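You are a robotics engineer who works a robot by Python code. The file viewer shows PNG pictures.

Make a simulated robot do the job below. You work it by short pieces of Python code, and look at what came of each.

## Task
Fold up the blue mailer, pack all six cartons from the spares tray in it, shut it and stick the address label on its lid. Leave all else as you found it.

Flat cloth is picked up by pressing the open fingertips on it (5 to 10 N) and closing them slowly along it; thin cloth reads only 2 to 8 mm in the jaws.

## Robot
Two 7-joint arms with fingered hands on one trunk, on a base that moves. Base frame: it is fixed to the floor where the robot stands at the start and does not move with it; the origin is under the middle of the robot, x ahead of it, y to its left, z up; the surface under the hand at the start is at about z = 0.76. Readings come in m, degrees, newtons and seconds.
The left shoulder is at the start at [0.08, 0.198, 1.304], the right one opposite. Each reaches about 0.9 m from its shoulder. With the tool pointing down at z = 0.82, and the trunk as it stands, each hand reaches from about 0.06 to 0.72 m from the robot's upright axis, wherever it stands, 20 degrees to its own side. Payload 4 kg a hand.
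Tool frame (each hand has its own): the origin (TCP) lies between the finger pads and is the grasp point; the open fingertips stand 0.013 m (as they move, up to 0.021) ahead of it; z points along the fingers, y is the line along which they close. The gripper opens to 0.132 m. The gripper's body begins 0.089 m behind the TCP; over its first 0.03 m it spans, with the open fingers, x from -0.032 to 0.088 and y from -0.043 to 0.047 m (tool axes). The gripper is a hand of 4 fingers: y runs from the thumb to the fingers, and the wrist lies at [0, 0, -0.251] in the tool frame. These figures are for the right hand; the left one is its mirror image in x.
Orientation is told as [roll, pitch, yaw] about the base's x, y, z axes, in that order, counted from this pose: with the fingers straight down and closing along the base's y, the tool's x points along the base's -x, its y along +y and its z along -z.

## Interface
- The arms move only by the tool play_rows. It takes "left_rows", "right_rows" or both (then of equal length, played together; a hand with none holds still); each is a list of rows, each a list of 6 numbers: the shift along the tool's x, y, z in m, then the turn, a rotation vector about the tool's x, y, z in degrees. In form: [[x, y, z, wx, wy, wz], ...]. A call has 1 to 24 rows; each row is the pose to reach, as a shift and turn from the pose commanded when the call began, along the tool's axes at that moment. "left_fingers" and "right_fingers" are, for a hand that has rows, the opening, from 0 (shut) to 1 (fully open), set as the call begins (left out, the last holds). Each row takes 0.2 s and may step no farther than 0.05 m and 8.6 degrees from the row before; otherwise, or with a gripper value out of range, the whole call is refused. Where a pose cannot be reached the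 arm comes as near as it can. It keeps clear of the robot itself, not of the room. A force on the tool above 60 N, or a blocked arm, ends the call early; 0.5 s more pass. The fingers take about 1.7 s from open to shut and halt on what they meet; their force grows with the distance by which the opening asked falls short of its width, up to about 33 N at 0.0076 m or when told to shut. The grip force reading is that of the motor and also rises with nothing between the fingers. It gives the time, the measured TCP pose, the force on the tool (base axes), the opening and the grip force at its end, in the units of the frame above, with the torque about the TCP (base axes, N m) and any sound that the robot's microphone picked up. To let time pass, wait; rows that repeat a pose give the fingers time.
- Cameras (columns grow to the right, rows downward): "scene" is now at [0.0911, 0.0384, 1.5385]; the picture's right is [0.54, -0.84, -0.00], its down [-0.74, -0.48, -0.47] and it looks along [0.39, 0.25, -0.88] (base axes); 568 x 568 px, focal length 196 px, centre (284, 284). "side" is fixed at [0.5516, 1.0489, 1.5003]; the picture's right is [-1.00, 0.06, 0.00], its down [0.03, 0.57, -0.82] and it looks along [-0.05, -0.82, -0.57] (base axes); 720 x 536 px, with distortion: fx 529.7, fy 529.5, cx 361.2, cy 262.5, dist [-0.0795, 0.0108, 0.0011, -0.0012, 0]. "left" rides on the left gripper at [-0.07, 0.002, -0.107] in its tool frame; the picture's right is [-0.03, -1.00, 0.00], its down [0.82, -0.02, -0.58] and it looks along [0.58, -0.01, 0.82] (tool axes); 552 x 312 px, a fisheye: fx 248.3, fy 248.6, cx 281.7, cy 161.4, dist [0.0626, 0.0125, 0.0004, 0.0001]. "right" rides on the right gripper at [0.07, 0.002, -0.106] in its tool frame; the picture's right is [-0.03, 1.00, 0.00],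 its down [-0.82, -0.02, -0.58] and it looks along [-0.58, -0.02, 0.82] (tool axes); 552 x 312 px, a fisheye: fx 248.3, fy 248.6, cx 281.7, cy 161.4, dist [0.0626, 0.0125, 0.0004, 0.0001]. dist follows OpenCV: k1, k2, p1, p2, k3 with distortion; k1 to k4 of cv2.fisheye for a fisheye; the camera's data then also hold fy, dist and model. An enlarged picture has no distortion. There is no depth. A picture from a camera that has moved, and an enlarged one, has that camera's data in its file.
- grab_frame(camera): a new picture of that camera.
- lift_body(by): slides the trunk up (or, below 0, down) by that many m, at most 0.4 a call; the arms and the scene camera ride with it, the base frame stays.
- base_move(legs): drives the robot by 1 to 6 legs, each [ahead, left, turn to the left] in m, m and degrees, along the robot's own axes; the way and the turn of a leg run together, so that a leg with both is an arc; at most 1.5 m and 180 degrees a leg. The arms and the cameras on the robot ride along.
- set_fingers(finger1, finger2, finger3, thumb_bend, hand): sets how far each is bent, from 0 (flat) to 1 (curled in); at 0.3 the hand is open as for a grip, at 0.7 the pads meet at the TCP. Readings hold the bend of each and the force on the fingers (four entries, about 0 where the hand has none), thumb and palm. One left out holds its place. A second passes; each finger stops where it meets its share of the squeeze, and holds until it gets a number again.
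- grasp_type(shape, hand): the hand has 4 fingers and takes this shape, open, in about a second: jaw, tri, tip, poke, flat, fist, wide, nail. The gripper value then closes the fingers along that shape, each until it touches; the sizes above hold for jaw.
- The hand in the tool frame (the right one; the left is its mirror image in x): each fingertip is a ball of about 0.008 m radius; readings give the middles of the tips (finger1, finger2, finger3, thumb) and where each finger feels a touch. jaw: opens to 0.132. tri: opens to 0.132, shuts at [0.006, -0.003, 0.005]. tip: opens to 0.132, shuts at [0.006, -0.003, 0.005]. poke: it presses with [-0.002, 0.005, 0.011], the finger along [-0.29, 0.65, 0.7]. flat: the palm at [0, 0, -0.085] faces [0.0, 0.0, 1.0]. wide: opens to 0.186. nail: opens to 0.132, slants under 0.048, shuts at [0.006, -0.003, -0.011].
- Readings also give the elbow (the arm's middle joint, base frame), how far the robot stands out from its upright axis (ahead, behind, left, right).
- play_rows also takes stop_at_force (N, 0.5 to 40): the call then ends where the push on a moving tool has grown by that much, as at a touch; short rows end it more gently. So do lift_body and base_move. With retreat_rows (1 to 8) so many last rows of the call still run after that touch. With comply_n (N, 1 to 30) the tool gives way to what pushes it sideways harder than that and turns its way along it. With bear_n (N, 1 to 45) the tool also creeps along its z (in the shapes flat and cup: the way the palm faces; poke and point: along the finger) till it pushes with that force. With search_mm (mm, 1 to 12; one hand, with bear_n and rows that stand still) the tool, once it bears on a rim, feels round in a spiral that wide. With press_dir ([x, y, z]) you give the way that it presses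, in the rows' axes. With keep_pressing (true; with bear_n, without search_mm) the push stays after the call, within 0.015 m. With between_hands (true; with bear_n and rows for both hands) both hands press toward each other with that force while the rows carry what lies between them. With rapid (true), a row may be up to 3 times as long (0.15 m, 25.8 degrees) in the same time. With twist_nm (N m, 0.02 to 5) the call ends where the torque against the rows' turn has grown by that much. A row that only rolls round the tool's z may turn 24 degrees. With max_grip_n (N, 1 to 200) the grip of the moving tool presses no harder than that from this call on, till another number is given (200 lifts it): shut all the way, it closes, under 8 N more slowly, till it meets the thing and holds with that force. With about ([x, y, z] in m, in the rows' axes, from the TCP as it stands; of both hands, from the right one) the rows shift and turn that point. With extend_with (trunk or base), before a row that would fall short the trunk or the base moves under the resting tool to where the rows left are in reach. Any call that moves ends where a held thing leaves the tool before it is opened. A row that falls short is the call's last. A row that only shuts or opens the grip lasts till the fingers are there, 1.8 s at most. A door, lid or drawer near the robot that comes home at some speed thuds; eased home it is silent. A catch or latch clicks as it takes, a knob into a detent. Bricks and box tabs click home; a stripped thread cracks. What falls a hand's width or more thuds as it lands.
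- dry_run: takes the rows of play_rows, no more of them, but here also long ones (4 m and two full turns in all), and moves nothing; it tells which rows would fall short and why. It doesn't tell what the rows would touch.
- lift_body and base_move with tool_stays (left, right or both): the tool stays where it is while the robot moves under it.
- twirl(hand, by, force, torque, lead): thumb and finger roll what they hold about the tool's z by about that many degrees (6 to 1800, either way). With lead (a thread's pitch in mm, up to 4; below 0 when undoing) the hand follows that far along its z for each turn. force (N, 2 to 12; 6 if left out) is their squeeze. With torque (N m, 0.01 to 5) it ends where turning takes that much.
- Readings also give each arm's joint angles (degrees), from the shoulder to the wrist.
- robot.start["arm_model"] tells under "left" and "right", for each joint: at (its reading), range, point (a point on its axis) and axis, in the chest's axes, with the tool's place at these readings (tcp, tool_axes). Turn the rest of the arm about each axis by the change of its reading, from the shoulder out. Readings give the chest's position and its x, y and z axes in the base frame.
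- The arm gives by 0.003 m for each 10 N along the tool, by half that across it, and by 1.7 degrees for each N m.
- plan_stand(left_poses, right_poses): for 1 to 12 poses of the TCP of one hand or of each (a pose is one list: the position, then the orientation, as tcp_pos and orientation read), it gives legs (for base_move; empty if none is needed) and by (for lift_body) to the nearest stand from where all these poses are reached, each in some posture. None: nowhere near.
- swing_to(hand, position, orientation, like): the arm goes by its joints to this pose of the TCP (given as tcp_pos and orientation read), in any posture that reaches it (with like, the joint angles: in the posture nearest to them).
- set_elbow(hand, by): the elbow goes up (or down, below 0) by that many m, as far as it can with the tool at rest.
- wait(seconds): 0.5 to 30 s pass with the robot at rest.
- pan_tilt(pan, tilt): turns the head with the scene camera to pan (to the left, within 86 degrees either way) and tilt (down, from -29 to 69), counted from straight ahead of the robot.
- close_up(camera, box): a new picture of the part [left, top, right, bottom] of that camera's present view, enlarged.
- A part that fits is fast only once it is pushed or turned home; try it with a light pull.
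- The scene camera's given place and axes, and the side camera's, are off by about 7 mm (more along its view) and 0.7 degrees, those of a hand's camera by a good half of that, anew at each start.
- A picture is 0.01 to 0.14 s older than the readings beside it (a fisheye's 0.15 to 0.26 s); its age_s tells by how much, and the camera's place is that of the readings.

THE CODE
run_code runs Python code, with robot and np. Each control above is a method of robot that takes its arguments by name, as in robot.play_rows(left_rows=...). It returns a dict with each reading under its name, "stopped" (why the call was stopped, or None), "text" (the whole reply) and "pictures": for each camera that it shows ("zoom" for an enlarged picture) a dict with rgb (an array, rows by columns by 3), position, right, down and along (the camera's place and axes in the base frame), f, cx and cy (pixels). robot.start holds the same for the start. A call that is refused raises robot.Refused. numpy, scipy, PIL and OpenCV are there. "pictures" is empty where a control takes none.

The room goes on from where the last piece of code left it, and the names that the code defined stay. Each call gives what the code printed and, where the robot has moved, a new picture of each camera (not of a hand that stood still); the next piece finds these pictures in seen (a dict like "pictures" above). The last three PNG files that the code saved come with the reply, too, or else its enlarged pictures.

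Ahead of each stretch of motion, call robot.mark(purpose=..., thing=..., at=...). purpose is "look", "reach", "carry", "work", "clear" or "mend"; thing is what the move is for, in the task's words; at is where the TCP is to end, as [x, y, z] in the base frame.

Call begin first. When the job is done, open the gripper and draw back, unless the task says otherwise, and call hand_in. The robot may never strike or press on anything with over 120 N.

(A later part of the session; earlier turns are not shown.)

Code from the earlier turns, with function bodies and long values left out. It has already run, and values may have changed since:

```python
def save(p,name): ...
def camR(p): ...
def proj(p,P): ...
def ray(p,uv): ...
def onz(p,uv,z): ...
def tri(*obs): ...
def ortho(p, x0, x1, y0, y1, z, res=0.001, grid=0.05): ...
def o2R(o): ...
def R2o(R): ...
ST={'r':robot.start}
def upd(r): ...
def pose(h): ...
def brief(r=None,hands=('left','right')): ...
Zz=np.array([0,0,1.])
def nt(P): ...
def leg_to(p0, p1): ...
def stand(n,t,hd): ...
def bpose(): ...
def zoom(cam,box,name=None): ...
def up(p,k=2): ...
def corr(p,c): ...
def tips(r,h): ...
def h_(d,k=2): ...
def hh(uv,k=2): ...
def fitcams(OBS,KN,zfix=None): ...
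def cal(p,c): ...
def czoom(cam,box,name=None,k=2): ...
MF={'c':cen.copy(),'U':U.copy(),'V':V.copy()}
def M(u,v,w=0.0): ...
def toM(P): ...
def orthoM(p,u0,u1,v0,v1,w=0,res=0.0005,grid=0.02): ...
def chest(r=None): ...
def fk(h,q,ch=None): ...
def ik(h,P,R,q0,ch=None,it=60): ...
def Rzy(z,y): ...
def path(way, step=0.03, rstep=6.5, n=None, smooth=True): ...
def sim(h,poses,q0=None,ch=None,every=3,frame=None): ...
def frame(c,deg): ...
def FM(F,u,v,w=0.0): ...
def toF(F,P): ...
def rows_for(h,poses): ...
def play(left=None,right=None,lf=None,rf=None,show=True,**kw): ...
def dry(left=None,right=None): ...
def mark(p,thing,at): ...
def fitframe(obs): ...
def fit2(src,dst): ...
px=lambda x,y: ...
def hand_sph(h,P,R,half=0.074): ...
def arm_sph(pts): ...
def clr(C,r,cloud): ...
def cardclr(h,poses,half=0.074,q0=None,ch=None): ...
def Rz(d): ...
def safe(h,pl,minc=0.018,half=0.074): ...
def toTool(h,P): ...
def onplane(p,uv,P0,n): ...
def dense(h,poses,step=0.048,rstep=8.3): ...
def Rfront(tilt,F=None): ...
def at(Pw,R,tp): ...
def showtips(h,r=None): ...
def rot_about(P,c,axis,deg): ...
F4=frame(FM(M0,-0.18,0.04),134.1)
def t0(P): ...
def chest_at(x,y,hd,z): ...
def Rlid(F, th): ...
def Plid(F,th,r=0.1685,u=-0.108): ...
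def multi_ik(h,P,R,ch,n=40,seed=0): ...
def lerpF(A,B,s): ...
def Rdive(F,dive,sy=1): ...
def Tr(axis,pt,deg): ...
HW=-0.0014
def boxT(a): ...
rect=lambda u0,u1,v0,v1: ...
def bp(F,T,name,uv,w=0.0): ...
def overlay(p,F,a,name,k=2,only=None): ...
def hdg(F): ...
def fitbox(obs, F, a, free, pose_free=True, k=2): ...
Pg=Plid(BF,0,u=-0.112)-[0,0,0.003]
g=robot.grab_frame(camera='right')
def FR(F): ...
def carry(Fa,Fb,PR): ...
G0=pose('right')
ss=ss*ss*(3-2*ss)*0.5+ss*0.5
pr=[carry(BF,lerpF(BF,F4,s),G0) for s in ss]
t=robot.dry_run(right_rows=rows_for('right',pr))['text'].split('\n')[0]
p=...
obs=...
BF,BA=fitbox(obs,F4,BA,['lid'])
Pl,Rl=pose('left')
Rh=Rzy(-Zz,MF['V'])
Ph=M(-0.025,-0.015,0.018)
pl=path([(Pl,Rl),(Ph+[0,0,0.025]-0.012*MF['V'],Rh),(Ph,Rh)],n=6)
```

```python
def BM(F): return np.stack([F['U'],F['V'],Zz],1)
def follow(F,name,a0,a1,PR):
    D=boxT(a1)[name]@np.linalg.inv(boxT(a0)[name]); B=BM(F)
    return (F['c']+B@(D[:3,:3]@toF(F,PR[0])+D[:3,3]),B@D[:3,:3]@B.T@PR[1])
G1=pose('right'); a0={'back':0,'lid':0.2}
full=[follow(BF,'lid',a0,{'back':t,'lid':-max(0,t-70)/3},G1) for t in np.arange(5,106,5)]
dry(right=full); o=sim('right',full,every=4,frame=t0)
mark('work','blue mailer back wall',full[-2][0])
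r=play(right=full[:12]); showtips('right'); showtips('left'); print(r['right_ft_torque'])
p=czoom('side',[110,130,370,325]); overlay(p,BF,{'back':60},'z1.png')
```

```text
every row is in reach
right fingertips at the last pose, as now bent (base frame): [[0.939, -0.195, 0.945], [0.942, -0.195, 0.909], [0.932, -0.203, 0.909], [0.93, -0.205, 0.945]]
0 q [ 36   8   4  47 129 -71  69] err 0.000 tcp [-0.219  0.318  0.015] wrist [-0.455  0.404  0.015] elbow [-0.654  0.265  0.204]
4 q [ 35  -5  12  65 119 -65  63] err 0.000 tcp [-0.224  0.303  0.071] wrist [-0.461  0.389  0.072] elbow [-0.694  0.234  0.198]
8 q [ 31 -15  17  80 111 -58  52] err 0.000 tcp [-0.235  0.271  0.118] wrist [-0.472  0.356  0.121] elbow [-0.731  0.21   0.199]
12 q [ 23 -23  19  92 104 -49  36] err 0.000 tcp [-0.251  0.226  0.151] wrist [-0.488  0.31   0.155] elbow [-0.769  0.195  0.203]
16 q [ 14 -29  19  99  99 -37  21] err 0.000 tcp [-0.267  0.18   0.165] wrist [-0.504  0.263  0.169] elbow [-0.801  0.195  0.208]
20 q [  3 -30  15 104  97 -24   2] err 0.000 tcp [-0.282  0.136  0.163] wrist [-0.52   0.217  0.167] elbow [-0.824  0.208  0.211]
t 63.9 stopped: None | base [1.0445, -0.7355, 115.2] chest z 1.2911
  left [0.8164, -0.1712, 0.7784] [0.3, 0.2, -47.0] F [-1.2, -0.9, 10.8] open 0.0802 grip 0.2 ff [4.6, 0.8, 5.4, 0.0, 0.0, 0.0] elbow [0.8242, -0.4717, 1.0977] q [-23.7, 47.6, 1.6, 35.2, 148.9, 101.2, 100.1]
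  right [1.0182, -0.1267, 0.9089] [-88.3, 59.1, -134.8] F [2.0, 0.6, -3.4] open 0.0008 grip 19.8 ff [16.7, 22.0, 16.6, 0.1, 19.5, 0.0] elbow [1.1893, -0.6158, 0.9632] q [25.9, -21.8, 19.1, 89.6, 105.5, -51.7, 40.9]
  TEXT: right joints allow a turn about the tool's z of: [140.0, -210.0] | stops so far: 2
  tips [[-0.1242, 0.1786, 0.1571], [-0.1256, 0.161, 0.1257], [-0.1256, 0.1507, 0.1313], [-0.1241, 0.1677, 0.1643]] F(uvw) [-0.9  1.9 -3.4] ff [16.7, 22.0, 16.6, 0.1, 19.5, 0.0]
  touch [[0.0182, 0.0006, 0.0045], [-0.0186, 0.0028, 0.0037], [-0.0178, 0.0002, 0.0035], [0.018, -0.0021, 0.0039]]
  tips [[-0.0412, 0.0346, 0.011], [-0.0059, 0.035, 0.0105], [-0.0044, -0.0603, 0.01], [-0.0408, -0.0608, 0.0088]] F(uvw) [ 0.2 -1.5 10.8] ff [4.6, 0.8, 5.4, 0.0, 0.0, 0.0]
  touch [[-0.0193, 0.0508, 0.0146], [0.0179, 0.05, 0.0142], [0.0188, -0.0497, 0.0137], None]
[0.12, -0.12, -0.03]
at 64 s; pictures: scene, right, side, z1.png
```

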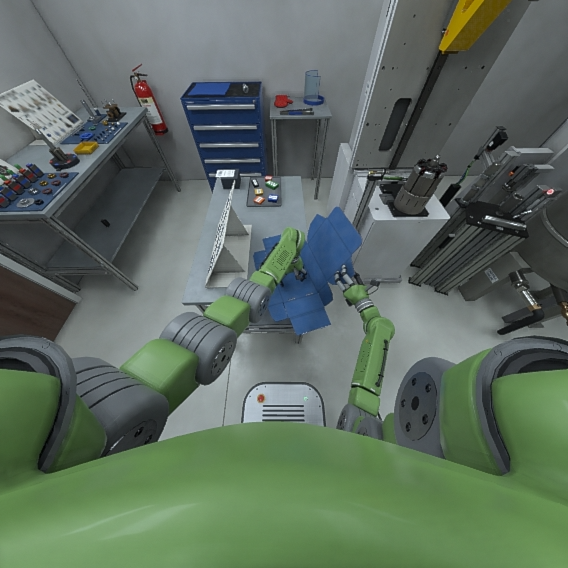

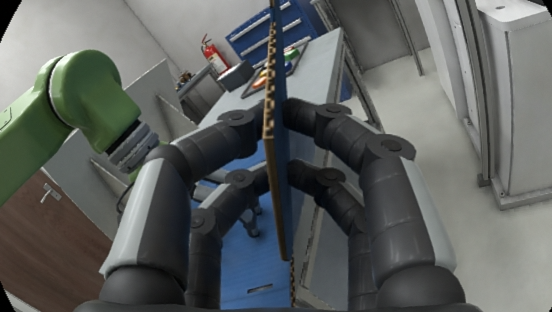

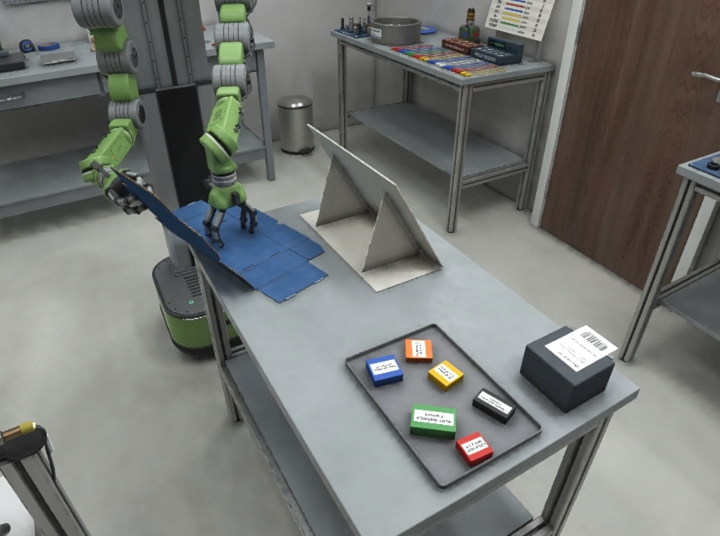

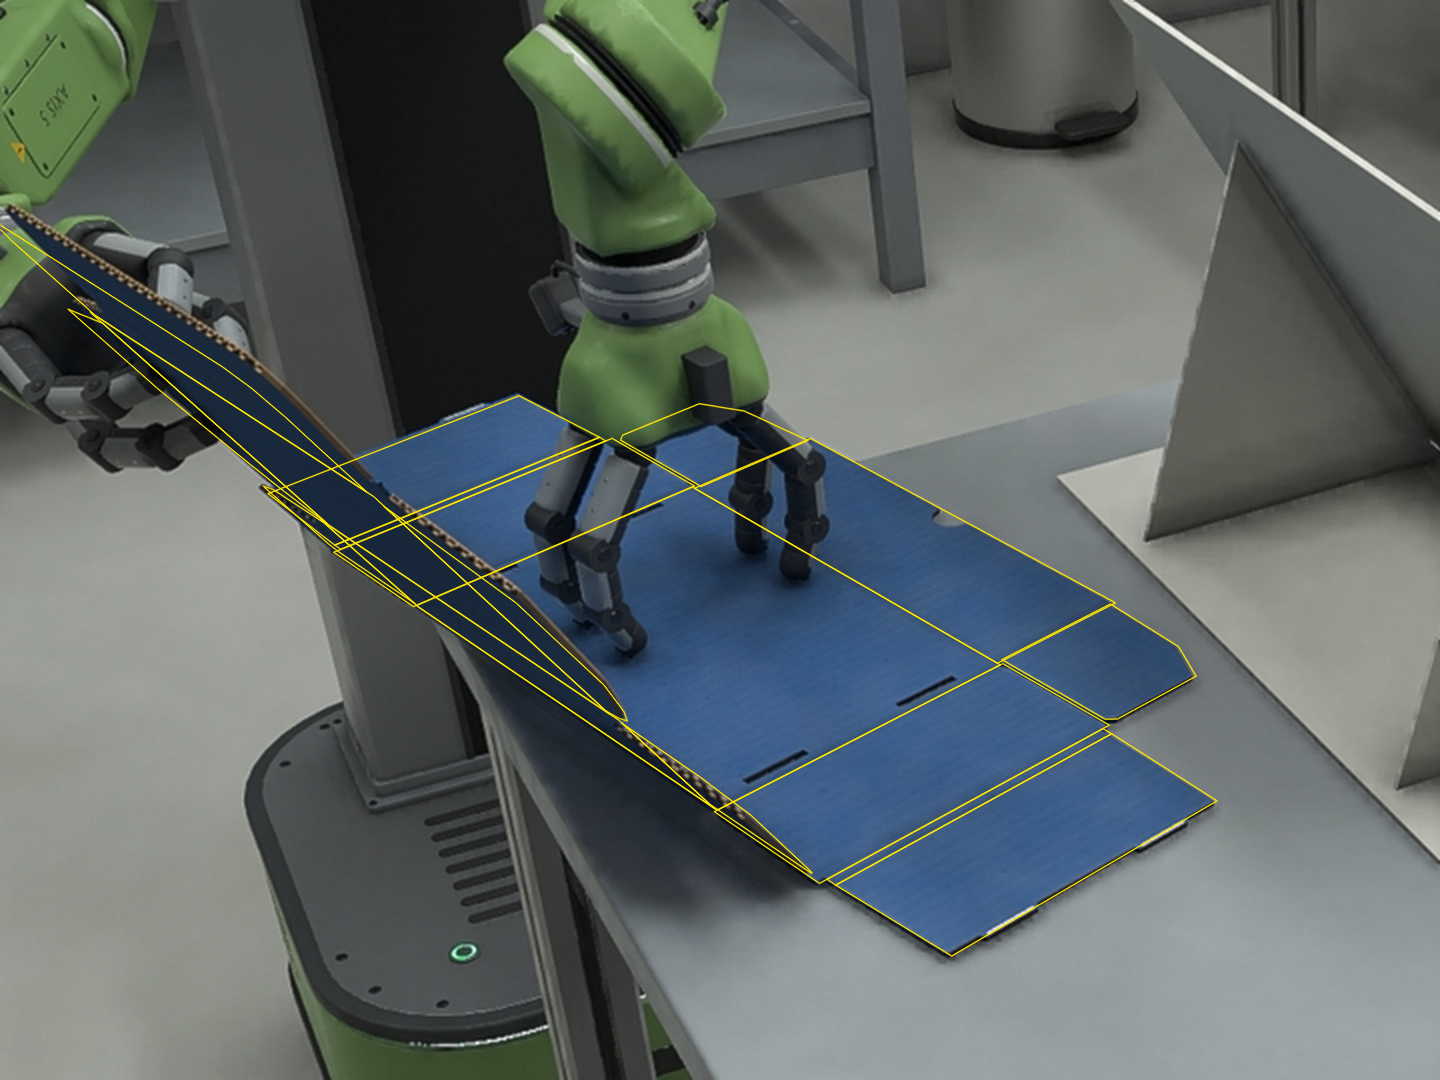

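```python
Pl,Rl=pose('left'); piv=Pl+Rl@np.array([0,-0.0478,0.005])
Rn=Rfront(7); PLn=at(piv,Rn,[0,-0.035,0.005])
pl=path([(Pl,Rl),PLn],n=3)+[PLn]
mark('work','blue mailer floor',PLn[0])
r=play(left=pl,lf=0.41,bear_n=12,keep_pressing=True,press_dir=[float(x) for x in Rl.T@(-Zz)]); showtips('left')
seq=[follow(BF,'lid',a0,{'back':t,'lid':l},G1) for t,l in[(66,0),(72,-1),(78,-2),(84,-4),(90,-7),(96,-10),(101,-13),(106,-16),(110,-18),(112,-19),(112,-19),(112,-19)]]
dry(right=seq); mark('work','blue mailer back wall',seq[-1][0])
r=play(right=seq); showtips('right'); showtips('left')
def crease_moment(h,Pc,axis,r=None):
    r=r or ST['r']; F=np.array(r[h+'_wrist_force']); return (np.cross(pose(h)[0]-Pc,F)+np.array(r[h+'_ft_torque']))@axis
print('M back',crease_moment('right',M(0,0.0815,0),MF['U']))
p=czoom('side',[110,100,370,325]); overlay(p,BF,{'back':112,'lid':-19},'z1.png')
```

```text
t 65.2 stopped: None | base [1.0445, -0.7355, 115.3] chest z 1.2906
  left [0.8072, -0.1829, 0.7746] [6.5, -0.5, -46.6] F [-0.8, -0.7, 0.0] open 0.0538 grip 0.1 ff [0.0, 0.1, 0.0, 0.1, 0.0, 0.0] elbow [0.809, -0.5081, 1.0637] q [-20.3, 36.3, 7.3, 46.8, 152.4, 104.9, 95.4]
  right [1.0176, -0.128, 0.9091] [-88.3, 58.4, -134.9] F [0.7, 0.3, 0.1] open 0.0009 grip 19.5 ff [19.1, 18.0, 20.4, 0.1, 16.2, 0.0] elbow [1.1893, -0.6158, 0.9632] q [26.0, -21.9, 19.2, 89.7, 105.7, -51.8, 41.5]
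  TEXT: left joints allow a turn about the tool's z of: [270.0, -70.0] | stops so far: 2
  tips [[-0.0435, 0.001, 0.0222], [-0.0075, 0.0023, 0.0225], [-0.0079, -0.0597, 0.0139], [-0.0432, -0.0623, 0.0151]] F(uvw) [ 0.  -1.1  0. ] ff [0.0, 0.1, 0.0, 0.1, 0.0, 0.0]
every row is in reach
right fingertips at the last pose, as now bent (base frame): [[0.934, -0.201, 0.94], [0.936, -0.201, 0.904], [0.927, -0.208, 0.903], [0.925, -0.21, 0.939]]
t 68.0 stopped: None | base [1.0445, -0.7355, 115.3] chest z 1.292
  left [0.8078, -0.1811, 0.7689] [6.1, -0.3, -46.5] F [0.0, -2.1, 13.3] open 0.0544 grip 0.1 ff [0.0, 0.0, 5.8, 0.0, 6.8, 0.0] elbow [0.8084, -0.5034, 1.064] q [-20.6, 38.4, 5.5, 44.3, 153.2, 102.1, 96.9]
  right [0.9341, -0.2078, 0.9275] [77.7, 86.7, 31.0] F [0.4, 2.2, 7.7] open 0.0009 grip 20.4 ff [15.2, 23.6, 16.5, 0.1, 19.6, 0.0] elbow [1.2296, -0.6715, 0.9761] q [1.5, -30.6, 14.3, 104.6, 98.4, -22.6, -0.6]
  TEXT: right joints allow a turn about the tool's z of: [210.0, -170.0] | stops so far: 2
  tips [[-0.1257, 0.0518, 0.1823], [-0.1273, 0.0555, 0.1466], [-0.1253, 0.0441, 0.1451], [-0.1264, 0.0387, 0.1812]] F(uvw) [1.3 1.8 7.7] ff [15.2, 23.6, 16.5, 0.1, 19.6, 0.0]
  touch [[0.0183, 0.0001, 0.0048], [-0.0192, 0.0019, 0.0033], [-0.0181, 0.0001, 0.0042], [0.0195, -0.0031, 0.0034]]
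  tips [[-0.0423, 0.0075, 0.0159], [-0.0068, 0.0078, 0.0145], [-0.0075, -0.0615, 0.0086], [-0.0422, -0.0615, 0.0077]] F(uvw) [-1.5 -1.4 13.3] ff [0.0, 0.0, 5.8, 0.0, 6.8, 0.0]
  touch [None, None, [0.0196, -0.0323, 0.0023], [-0.0169, -0.0325, 0.0023]]
M back 0.2919778776960431
at 68 s; pictures: scene, right, left, side, z1.png
```

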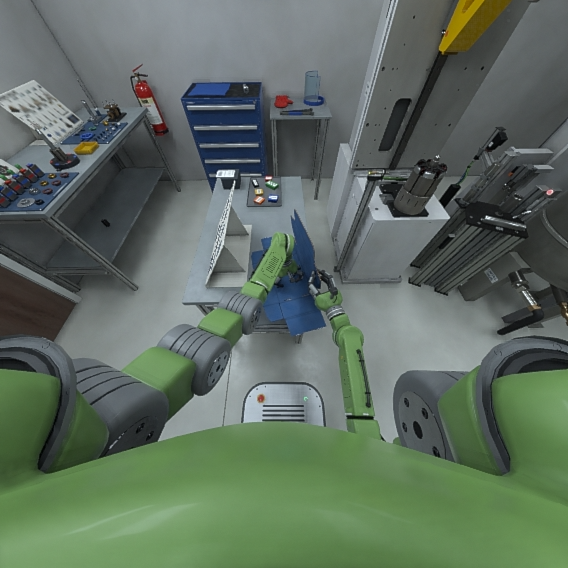

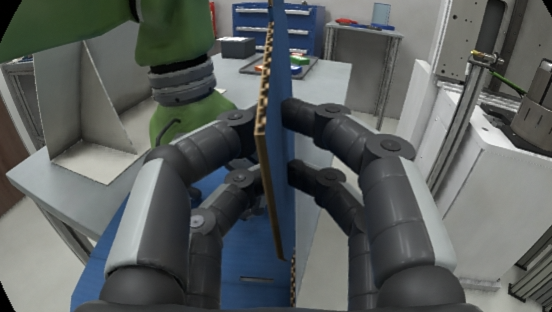

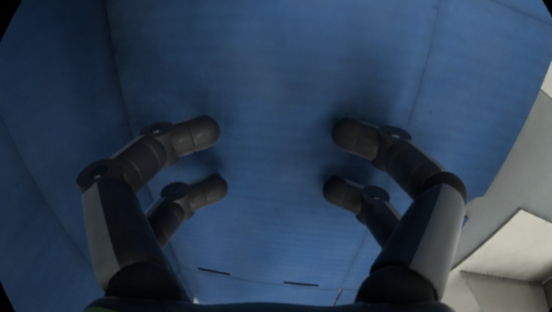

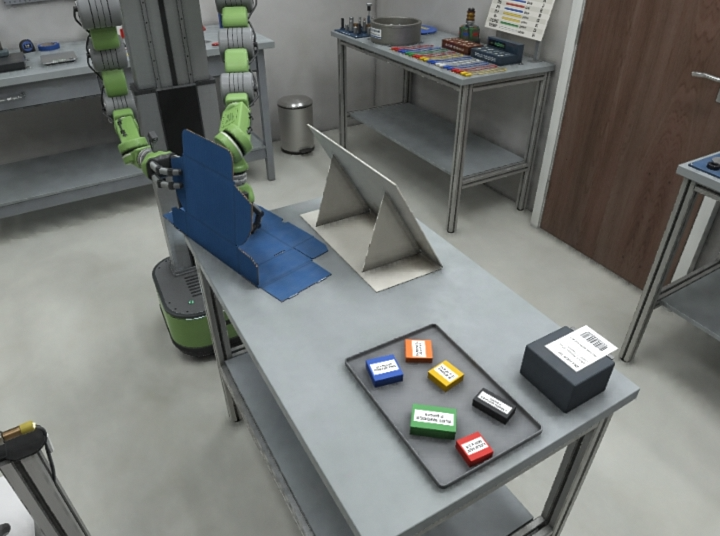

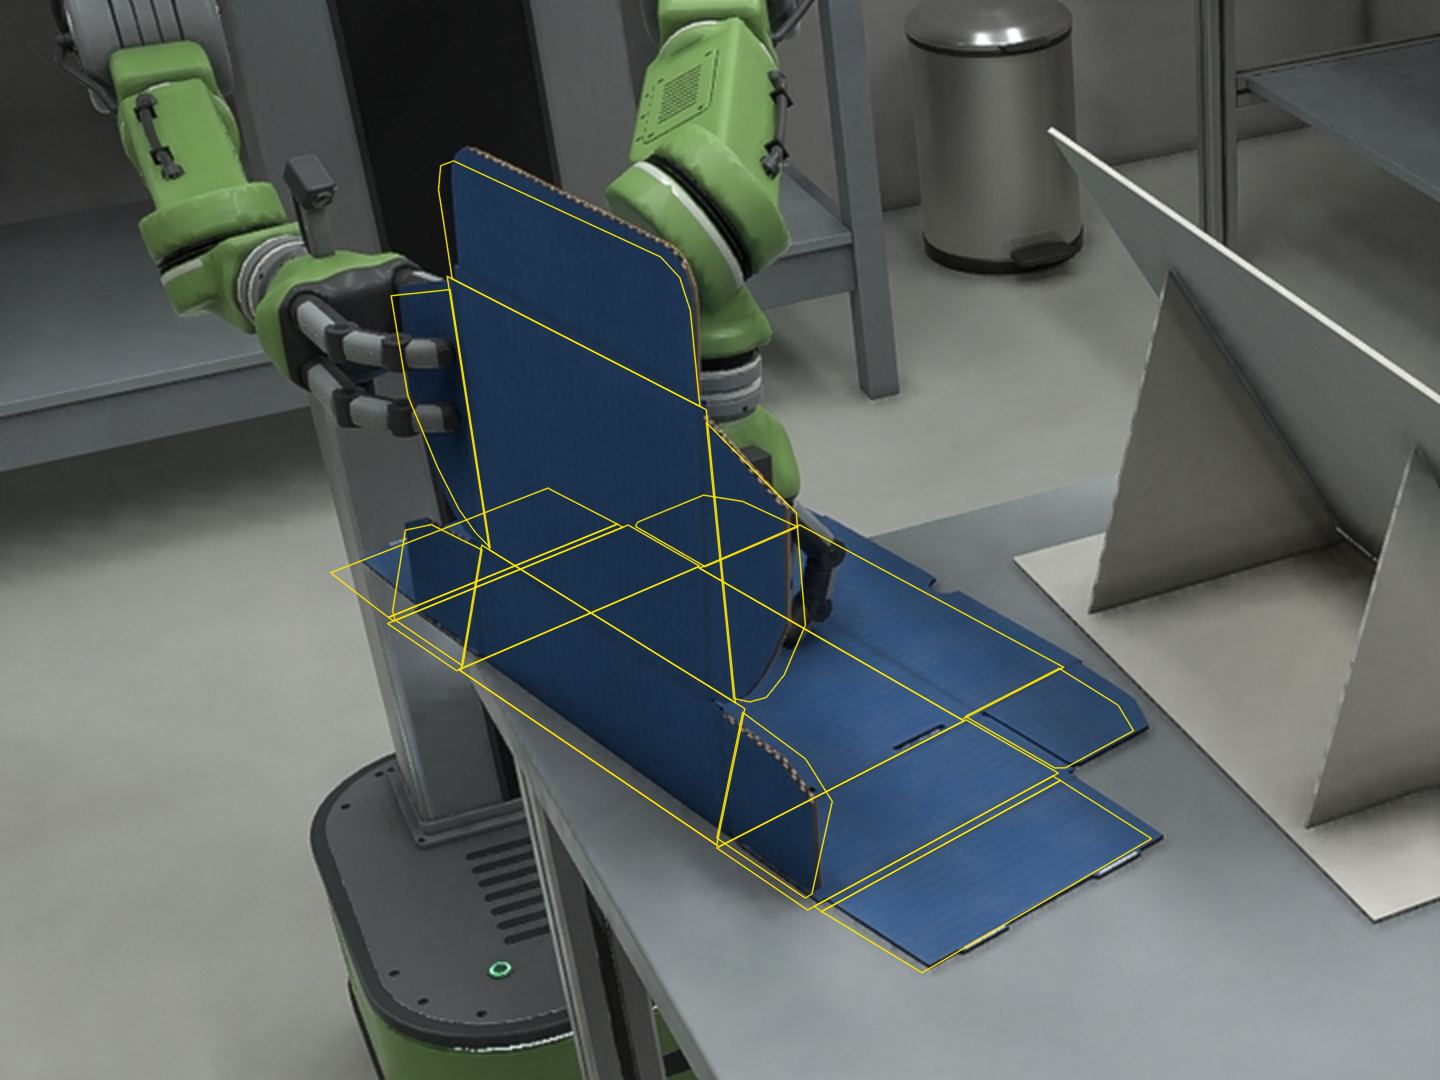

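```python
p=czoom('side',[165,120,345,310],'z1.png'); pc=czoom('scene',[250,200,390,340],'z2.png')
```

```text
at 68 s; pictures: z1.png, z2.png
```

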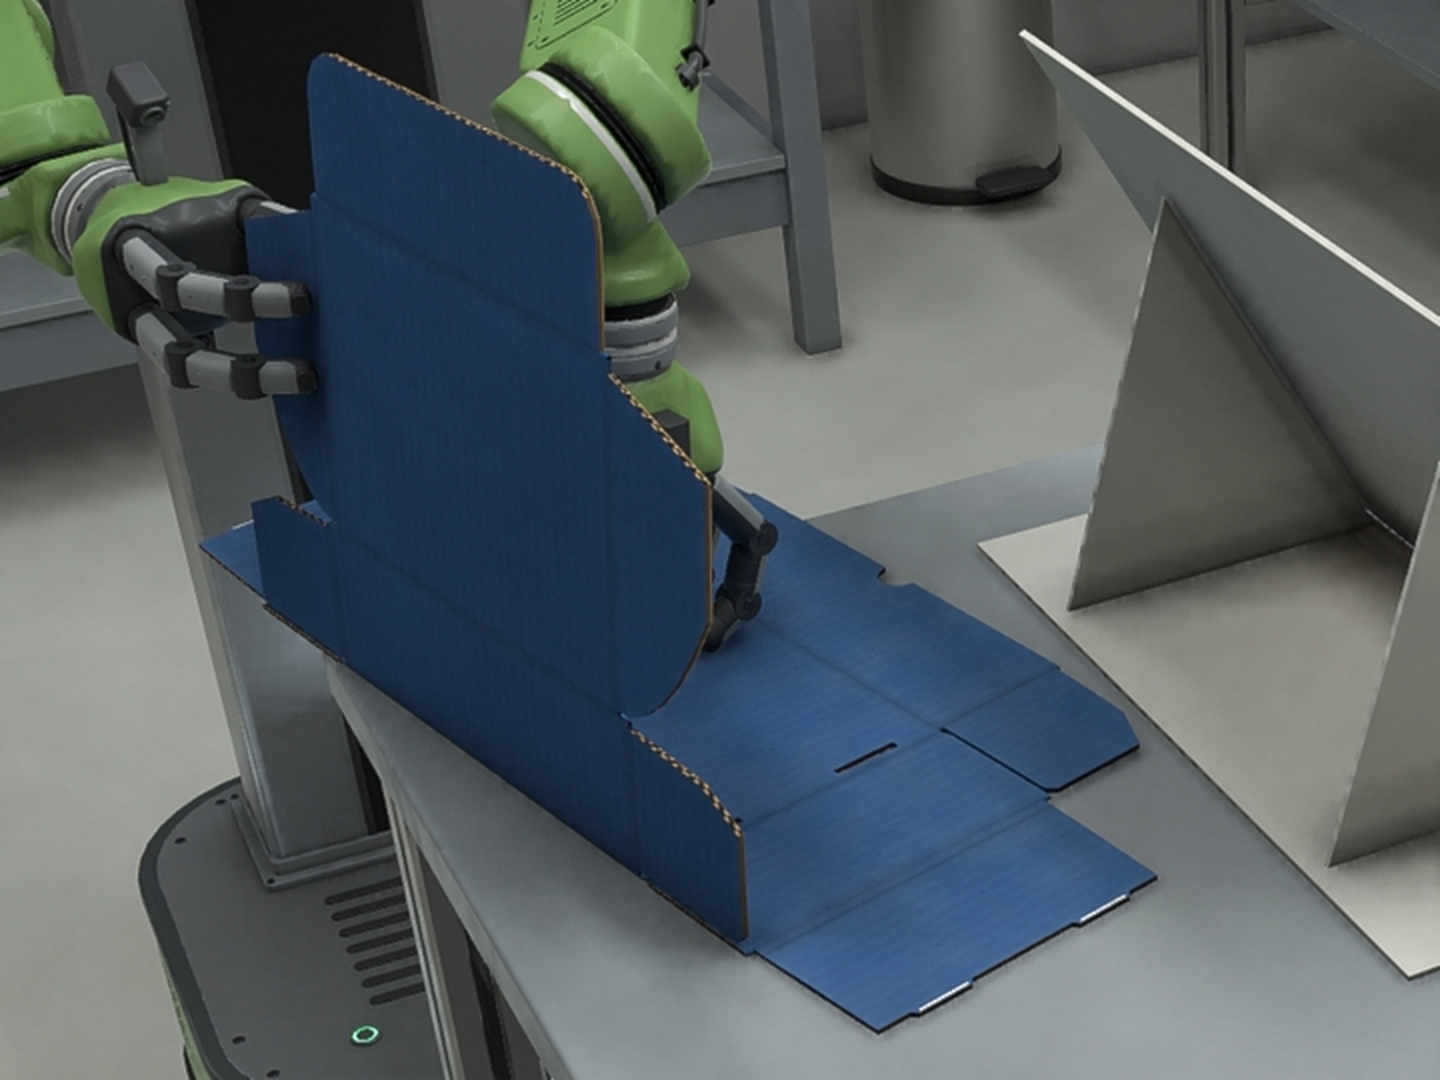

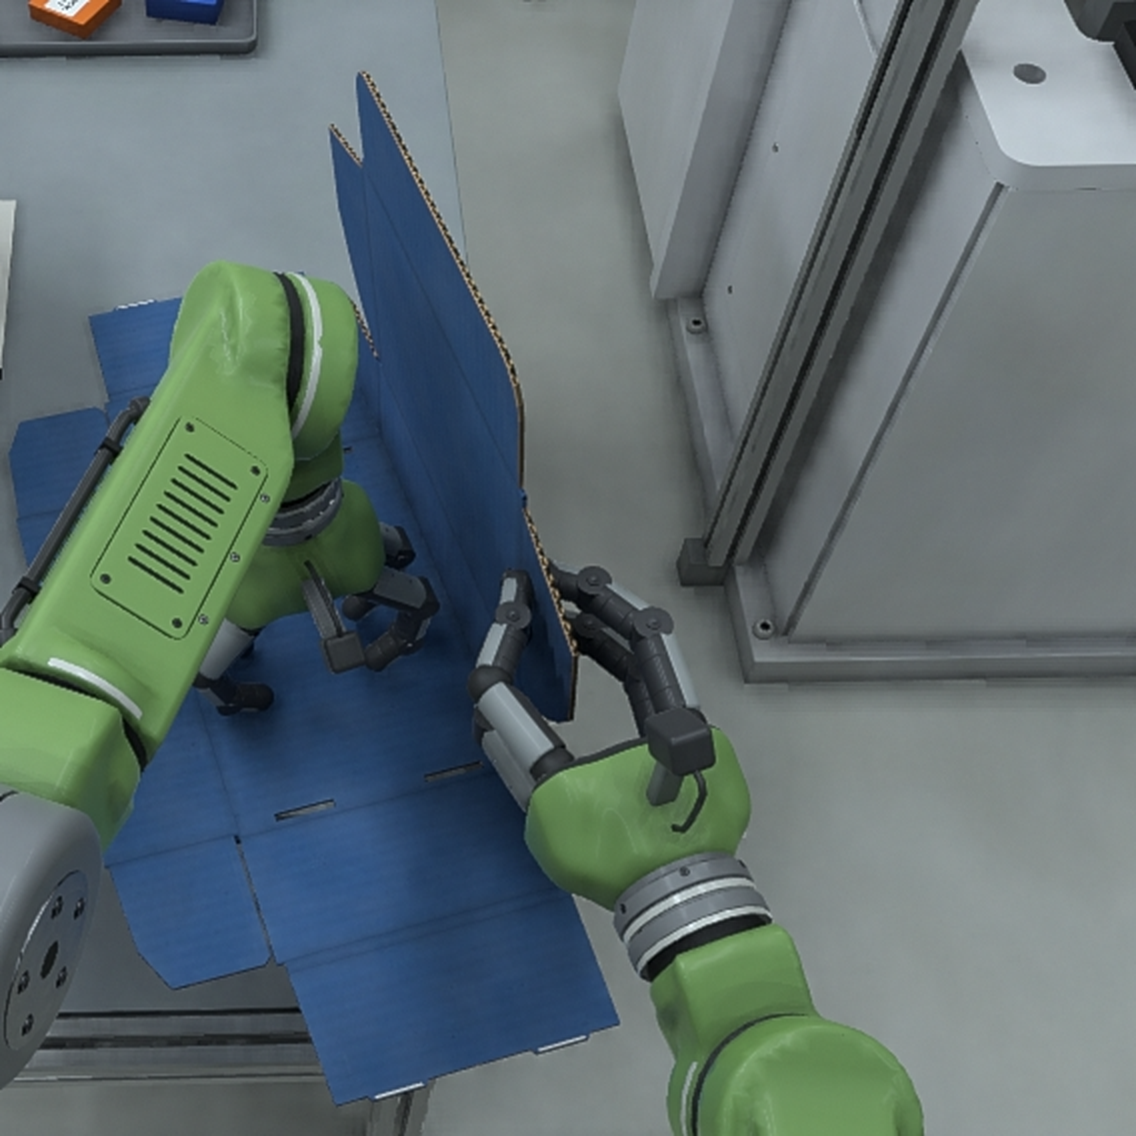

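```python
obs=[(p,(866,758),'base',(.1192,-.0431),0),(p,(878,1030),'CL',(.2806,.0757),0),(p,(1156,877),'CL',(.2806,-.0757),0),(p,(200,545),'CR',(-.2806,.0757),0),(p,(1059,667),'front',(.123,-.157),0),
(p,(742,835),'eBL',(.2,.139)),(p,(624,717),'back',(.123,.157)),(p,(607,357),'lid',(.115,.317)),(p,(709,483),'dL',(.181,.287)),(p,(709,629),'dL',(.181,.228)),(p,(313,194),'lid',(-.115,.317)),(p,(331,524),'back',(-.123,.157)),
(pc,(305,811),'base',(-.1192,-.0431),0),(pc,(338,1104),'CR',(-.2806,-.0757),0),(pc,(618,1024),'CR',(-.2806,.0757),0),(pc,(90,317),'CL',(.2806,-.0757),0),(pc,(332,125),'dL',(.181,.287)),(pc,(523,495),'lid',(-.115,.317))]
BF2,BA2=fitbox(obs,BF,{'back':100,'lid':-8},['back','lid'])
print(toF(BF,BF2['c']))
overlay(p,BF2,BA2,'z1.png')
r=upd(robot.wait(seconds=1.0)); MF.update(BF2); showtips('right'); print('M back',crease_moment('right',M(0,0.0815,0),MF['U']))
```

```text
centre(M0) [-0.1792  0.0283] hdg 131.5 {'back': np.float64(94.4), 'lid': np.float64(3.0)} res mm [0.5 0.6 0.7 0.4 1.8 1.  4.2 1.  0.8 2.6 0.4 0.9 0.4 1.5 1.4 0.1 0.2 2.3]
[ 0.002563   -0.01270387  0.        ]
  tips [[-0.1263, 0.0683, 0.1823], [-0.1278, 0.072, 0.1466], [-0.1261, 0.0605, 0.1451], [-0.1274, 0.0552, 0.1812]] F(uvw) [1.2 1.7 6.5] ff [15.3, 23.5, 16.5, 0.1, 19.5, 0.1]
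  touch [[0.0176, 0.0001, 0.0047], [-0.0185, 0.0029, 0.0035], [-0.0176, 0.0009, 0.0042], [0.0195, -0.0031, 0.0036]]
M back 0.16327622232271233
at 69 s; pictures: scene, side, z1.png
```

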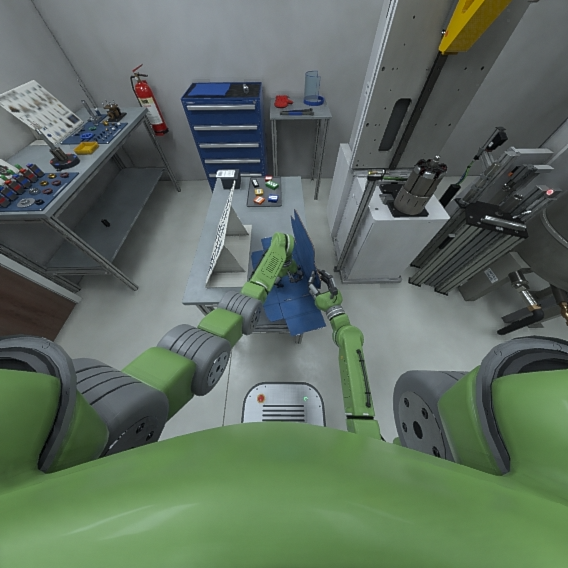

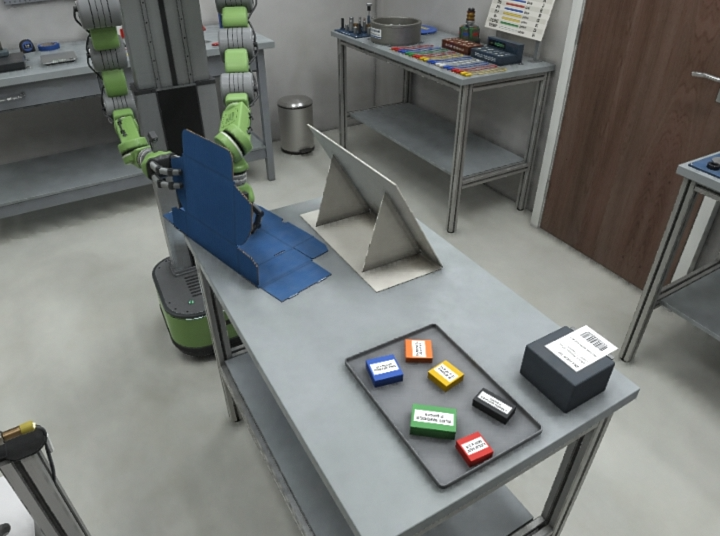

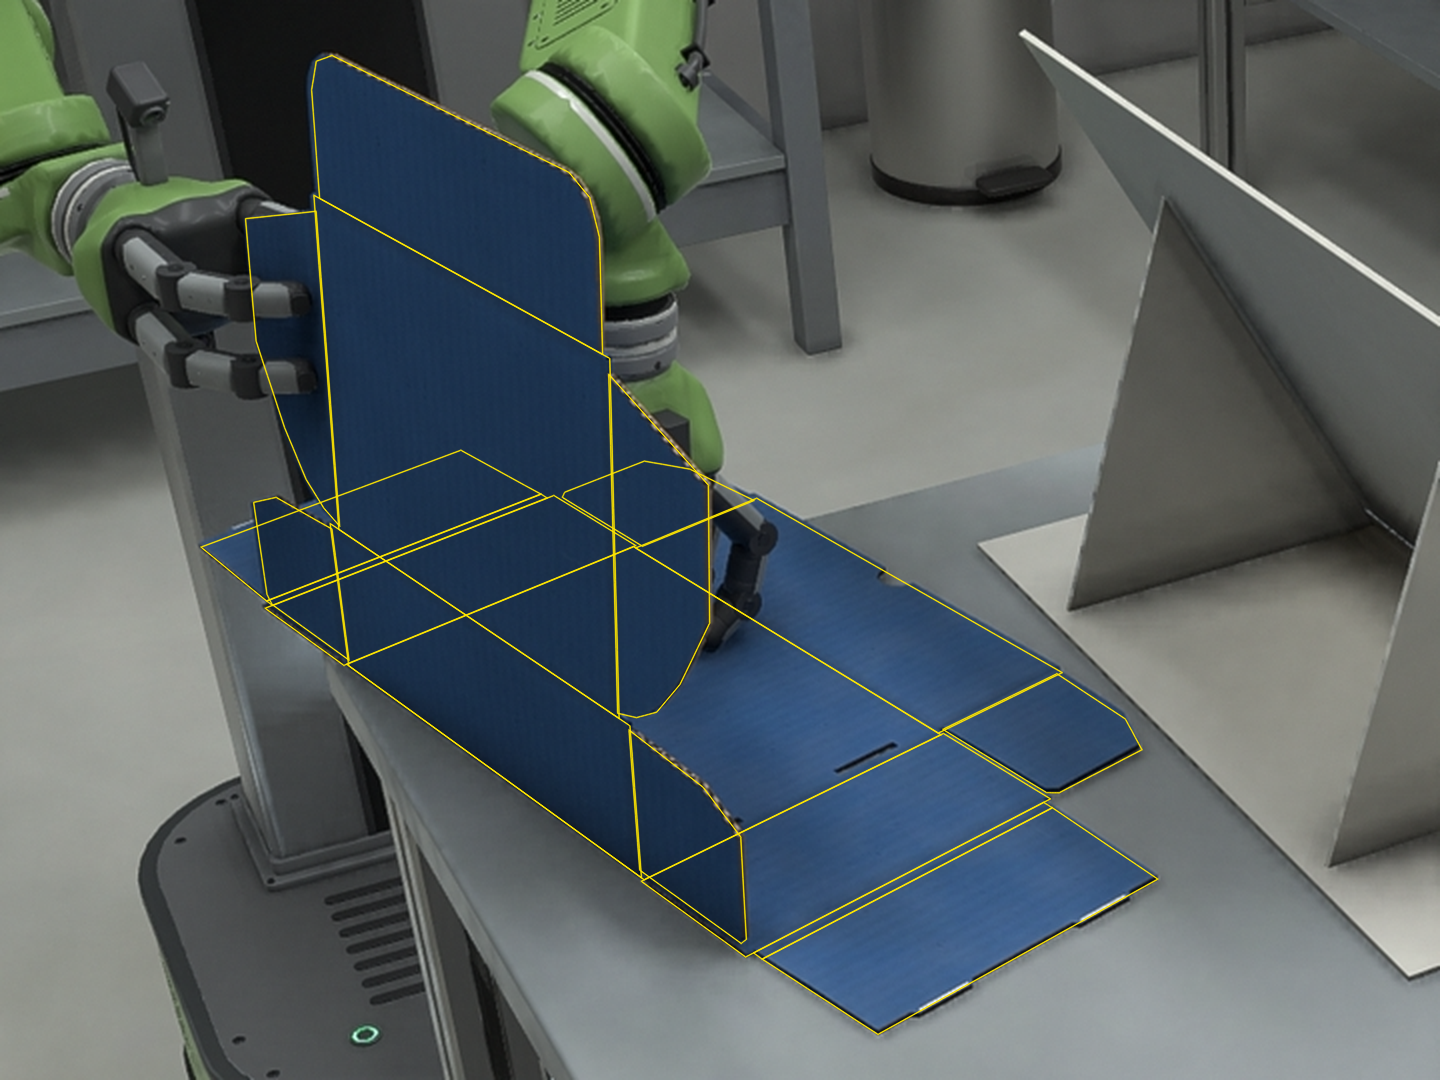

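```python
BF,BA=BF2,BA2
P,R=pose('right'); hb=M(-0.125,0.0815,HW)
def arcB(d): return rot_about(P,hb,-MF['U'],d)
print(toM(arcB(8)))
seq=[(arcB(d)+[0,0,0.001],R) for d in(3,6,8,8,8)]
r=play(right=seq); showtips('right'); print('M',crease_moment('right',M(0,0.0815,0),MF['U']))
pA=czoom('side',[165,120,345,310],'z1.png')
seq=[(arcB(d)+[0,0,0.002],R) for d in(5,1,-3,-6,-8,-8)]
r=play(right=seq,rf=0.5); showtips('right')
p=czoom('side',[165,120,345,310],'z2.png'); pc=czoom('scene',[250,200,390,340],'z3.png')
```

```text
[-0.13129892  0.04138381  0.15998752]
t 70.2 stopped: None | base [1.0445, -0.7354, 115.3] chest z 1.292
  left [0.8078, -0.1811, 0.7686] [6.0, -0.4, -46.5] F [1.6, -2.5, 12.1] open 0.0542 grip 0.1 ff [0.1, 0.0, 5.4, 0.0, 7.0, 0.1] elbow [0.8084, -0.5034, 1.064] q [-20.6, 38.4, 5.5, 44.3, 153.2, 102.1, 96.8]
  right [0.9162, -0.2234, 0.9234] [78.2, 86.3, 31.6] F [0.7, 4.4, 5.2] open 0.0009 grip 20.0 ff [13.0, 26.2, 13.7, 0.1, 21.7, 0.0] elbow [1.2385, -0.6677, 0.9776] q [-4.8, -30.2, 11.6, 106.2, 100.9, -15.4, -7.2]
  TEXT: right joints allow a turn about the tool's z of: [230.0, -170.0] | stops so far: 2
  tips [[-0.1252, 0.0436, 0.1776], [-0.1272, 0.0491, 0.1427], [-0.128, 0.0379, 0.1416], [-0.1258, 0.0302, 0.1769]] F(uvw) [2.8 3.4 5.2] ff [13.0, 26.2, 13.7, 0.1, 21.7, 0.0]
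  touch [[0.0176, -0.0011, 0.0047], [-0.0188, 0.0031, 0.0051], [-0.017, 0.0014, 0.0047], [0.0189, -0.0044, 0.0052]]
M 0.23411412787286734
t 72.6 stopped: None | base [1.0445, -0.7355, 115.3] chest z 1.292
  left [0.8078, -0.181, 0.7686] [6.0, -0.3, -46.5] F [1.2, -2.6, 11.9] open 0.0542 grip 0.0 ff [0.0, 0.1, 5.7, 0.0, 6.3, 0.0] elbow [0.8084, -0.5034, 1.064] q [-20.6, 38.4, 5.5, 44.4, 153.1, 102.1, 96.9]
  right [0.9524, -0.1937, 0.9258] [69.0, 87.9, 22.2] F [0.2, 0.7, 0.4] open 0.0656 grip 0.1 ff [0.4, 0.0, 0.0, 0.0, 0.0, 0.1] elbow [1.2154, -0.6642, 0.9753] q [7.5, -29.8, 14.8, 103.3, 99.3, -29.6, 3.2]
  TEXT: right joints allow a turn about the tool's z of: [90.0, -180.0] | stops so far: 2
  tips [[-0.1252, 0.1269, 0.1811], [-0.1268, 0.1284, 0.1462], [-0.1292, 0.0469, 0.1422], [-0.1292, 0.0443, 0.1786]] F(uvw) [0.4 0.6 0.4] ff [0.4, 0.0, 0.0, 0.0, 0.0, 0.1]
  touch [[0.0198, 0.0319, 0.0056], None, None, None]
at 73 s; pictures: scene, right, side, z1.png, z2.png, z3.png
```

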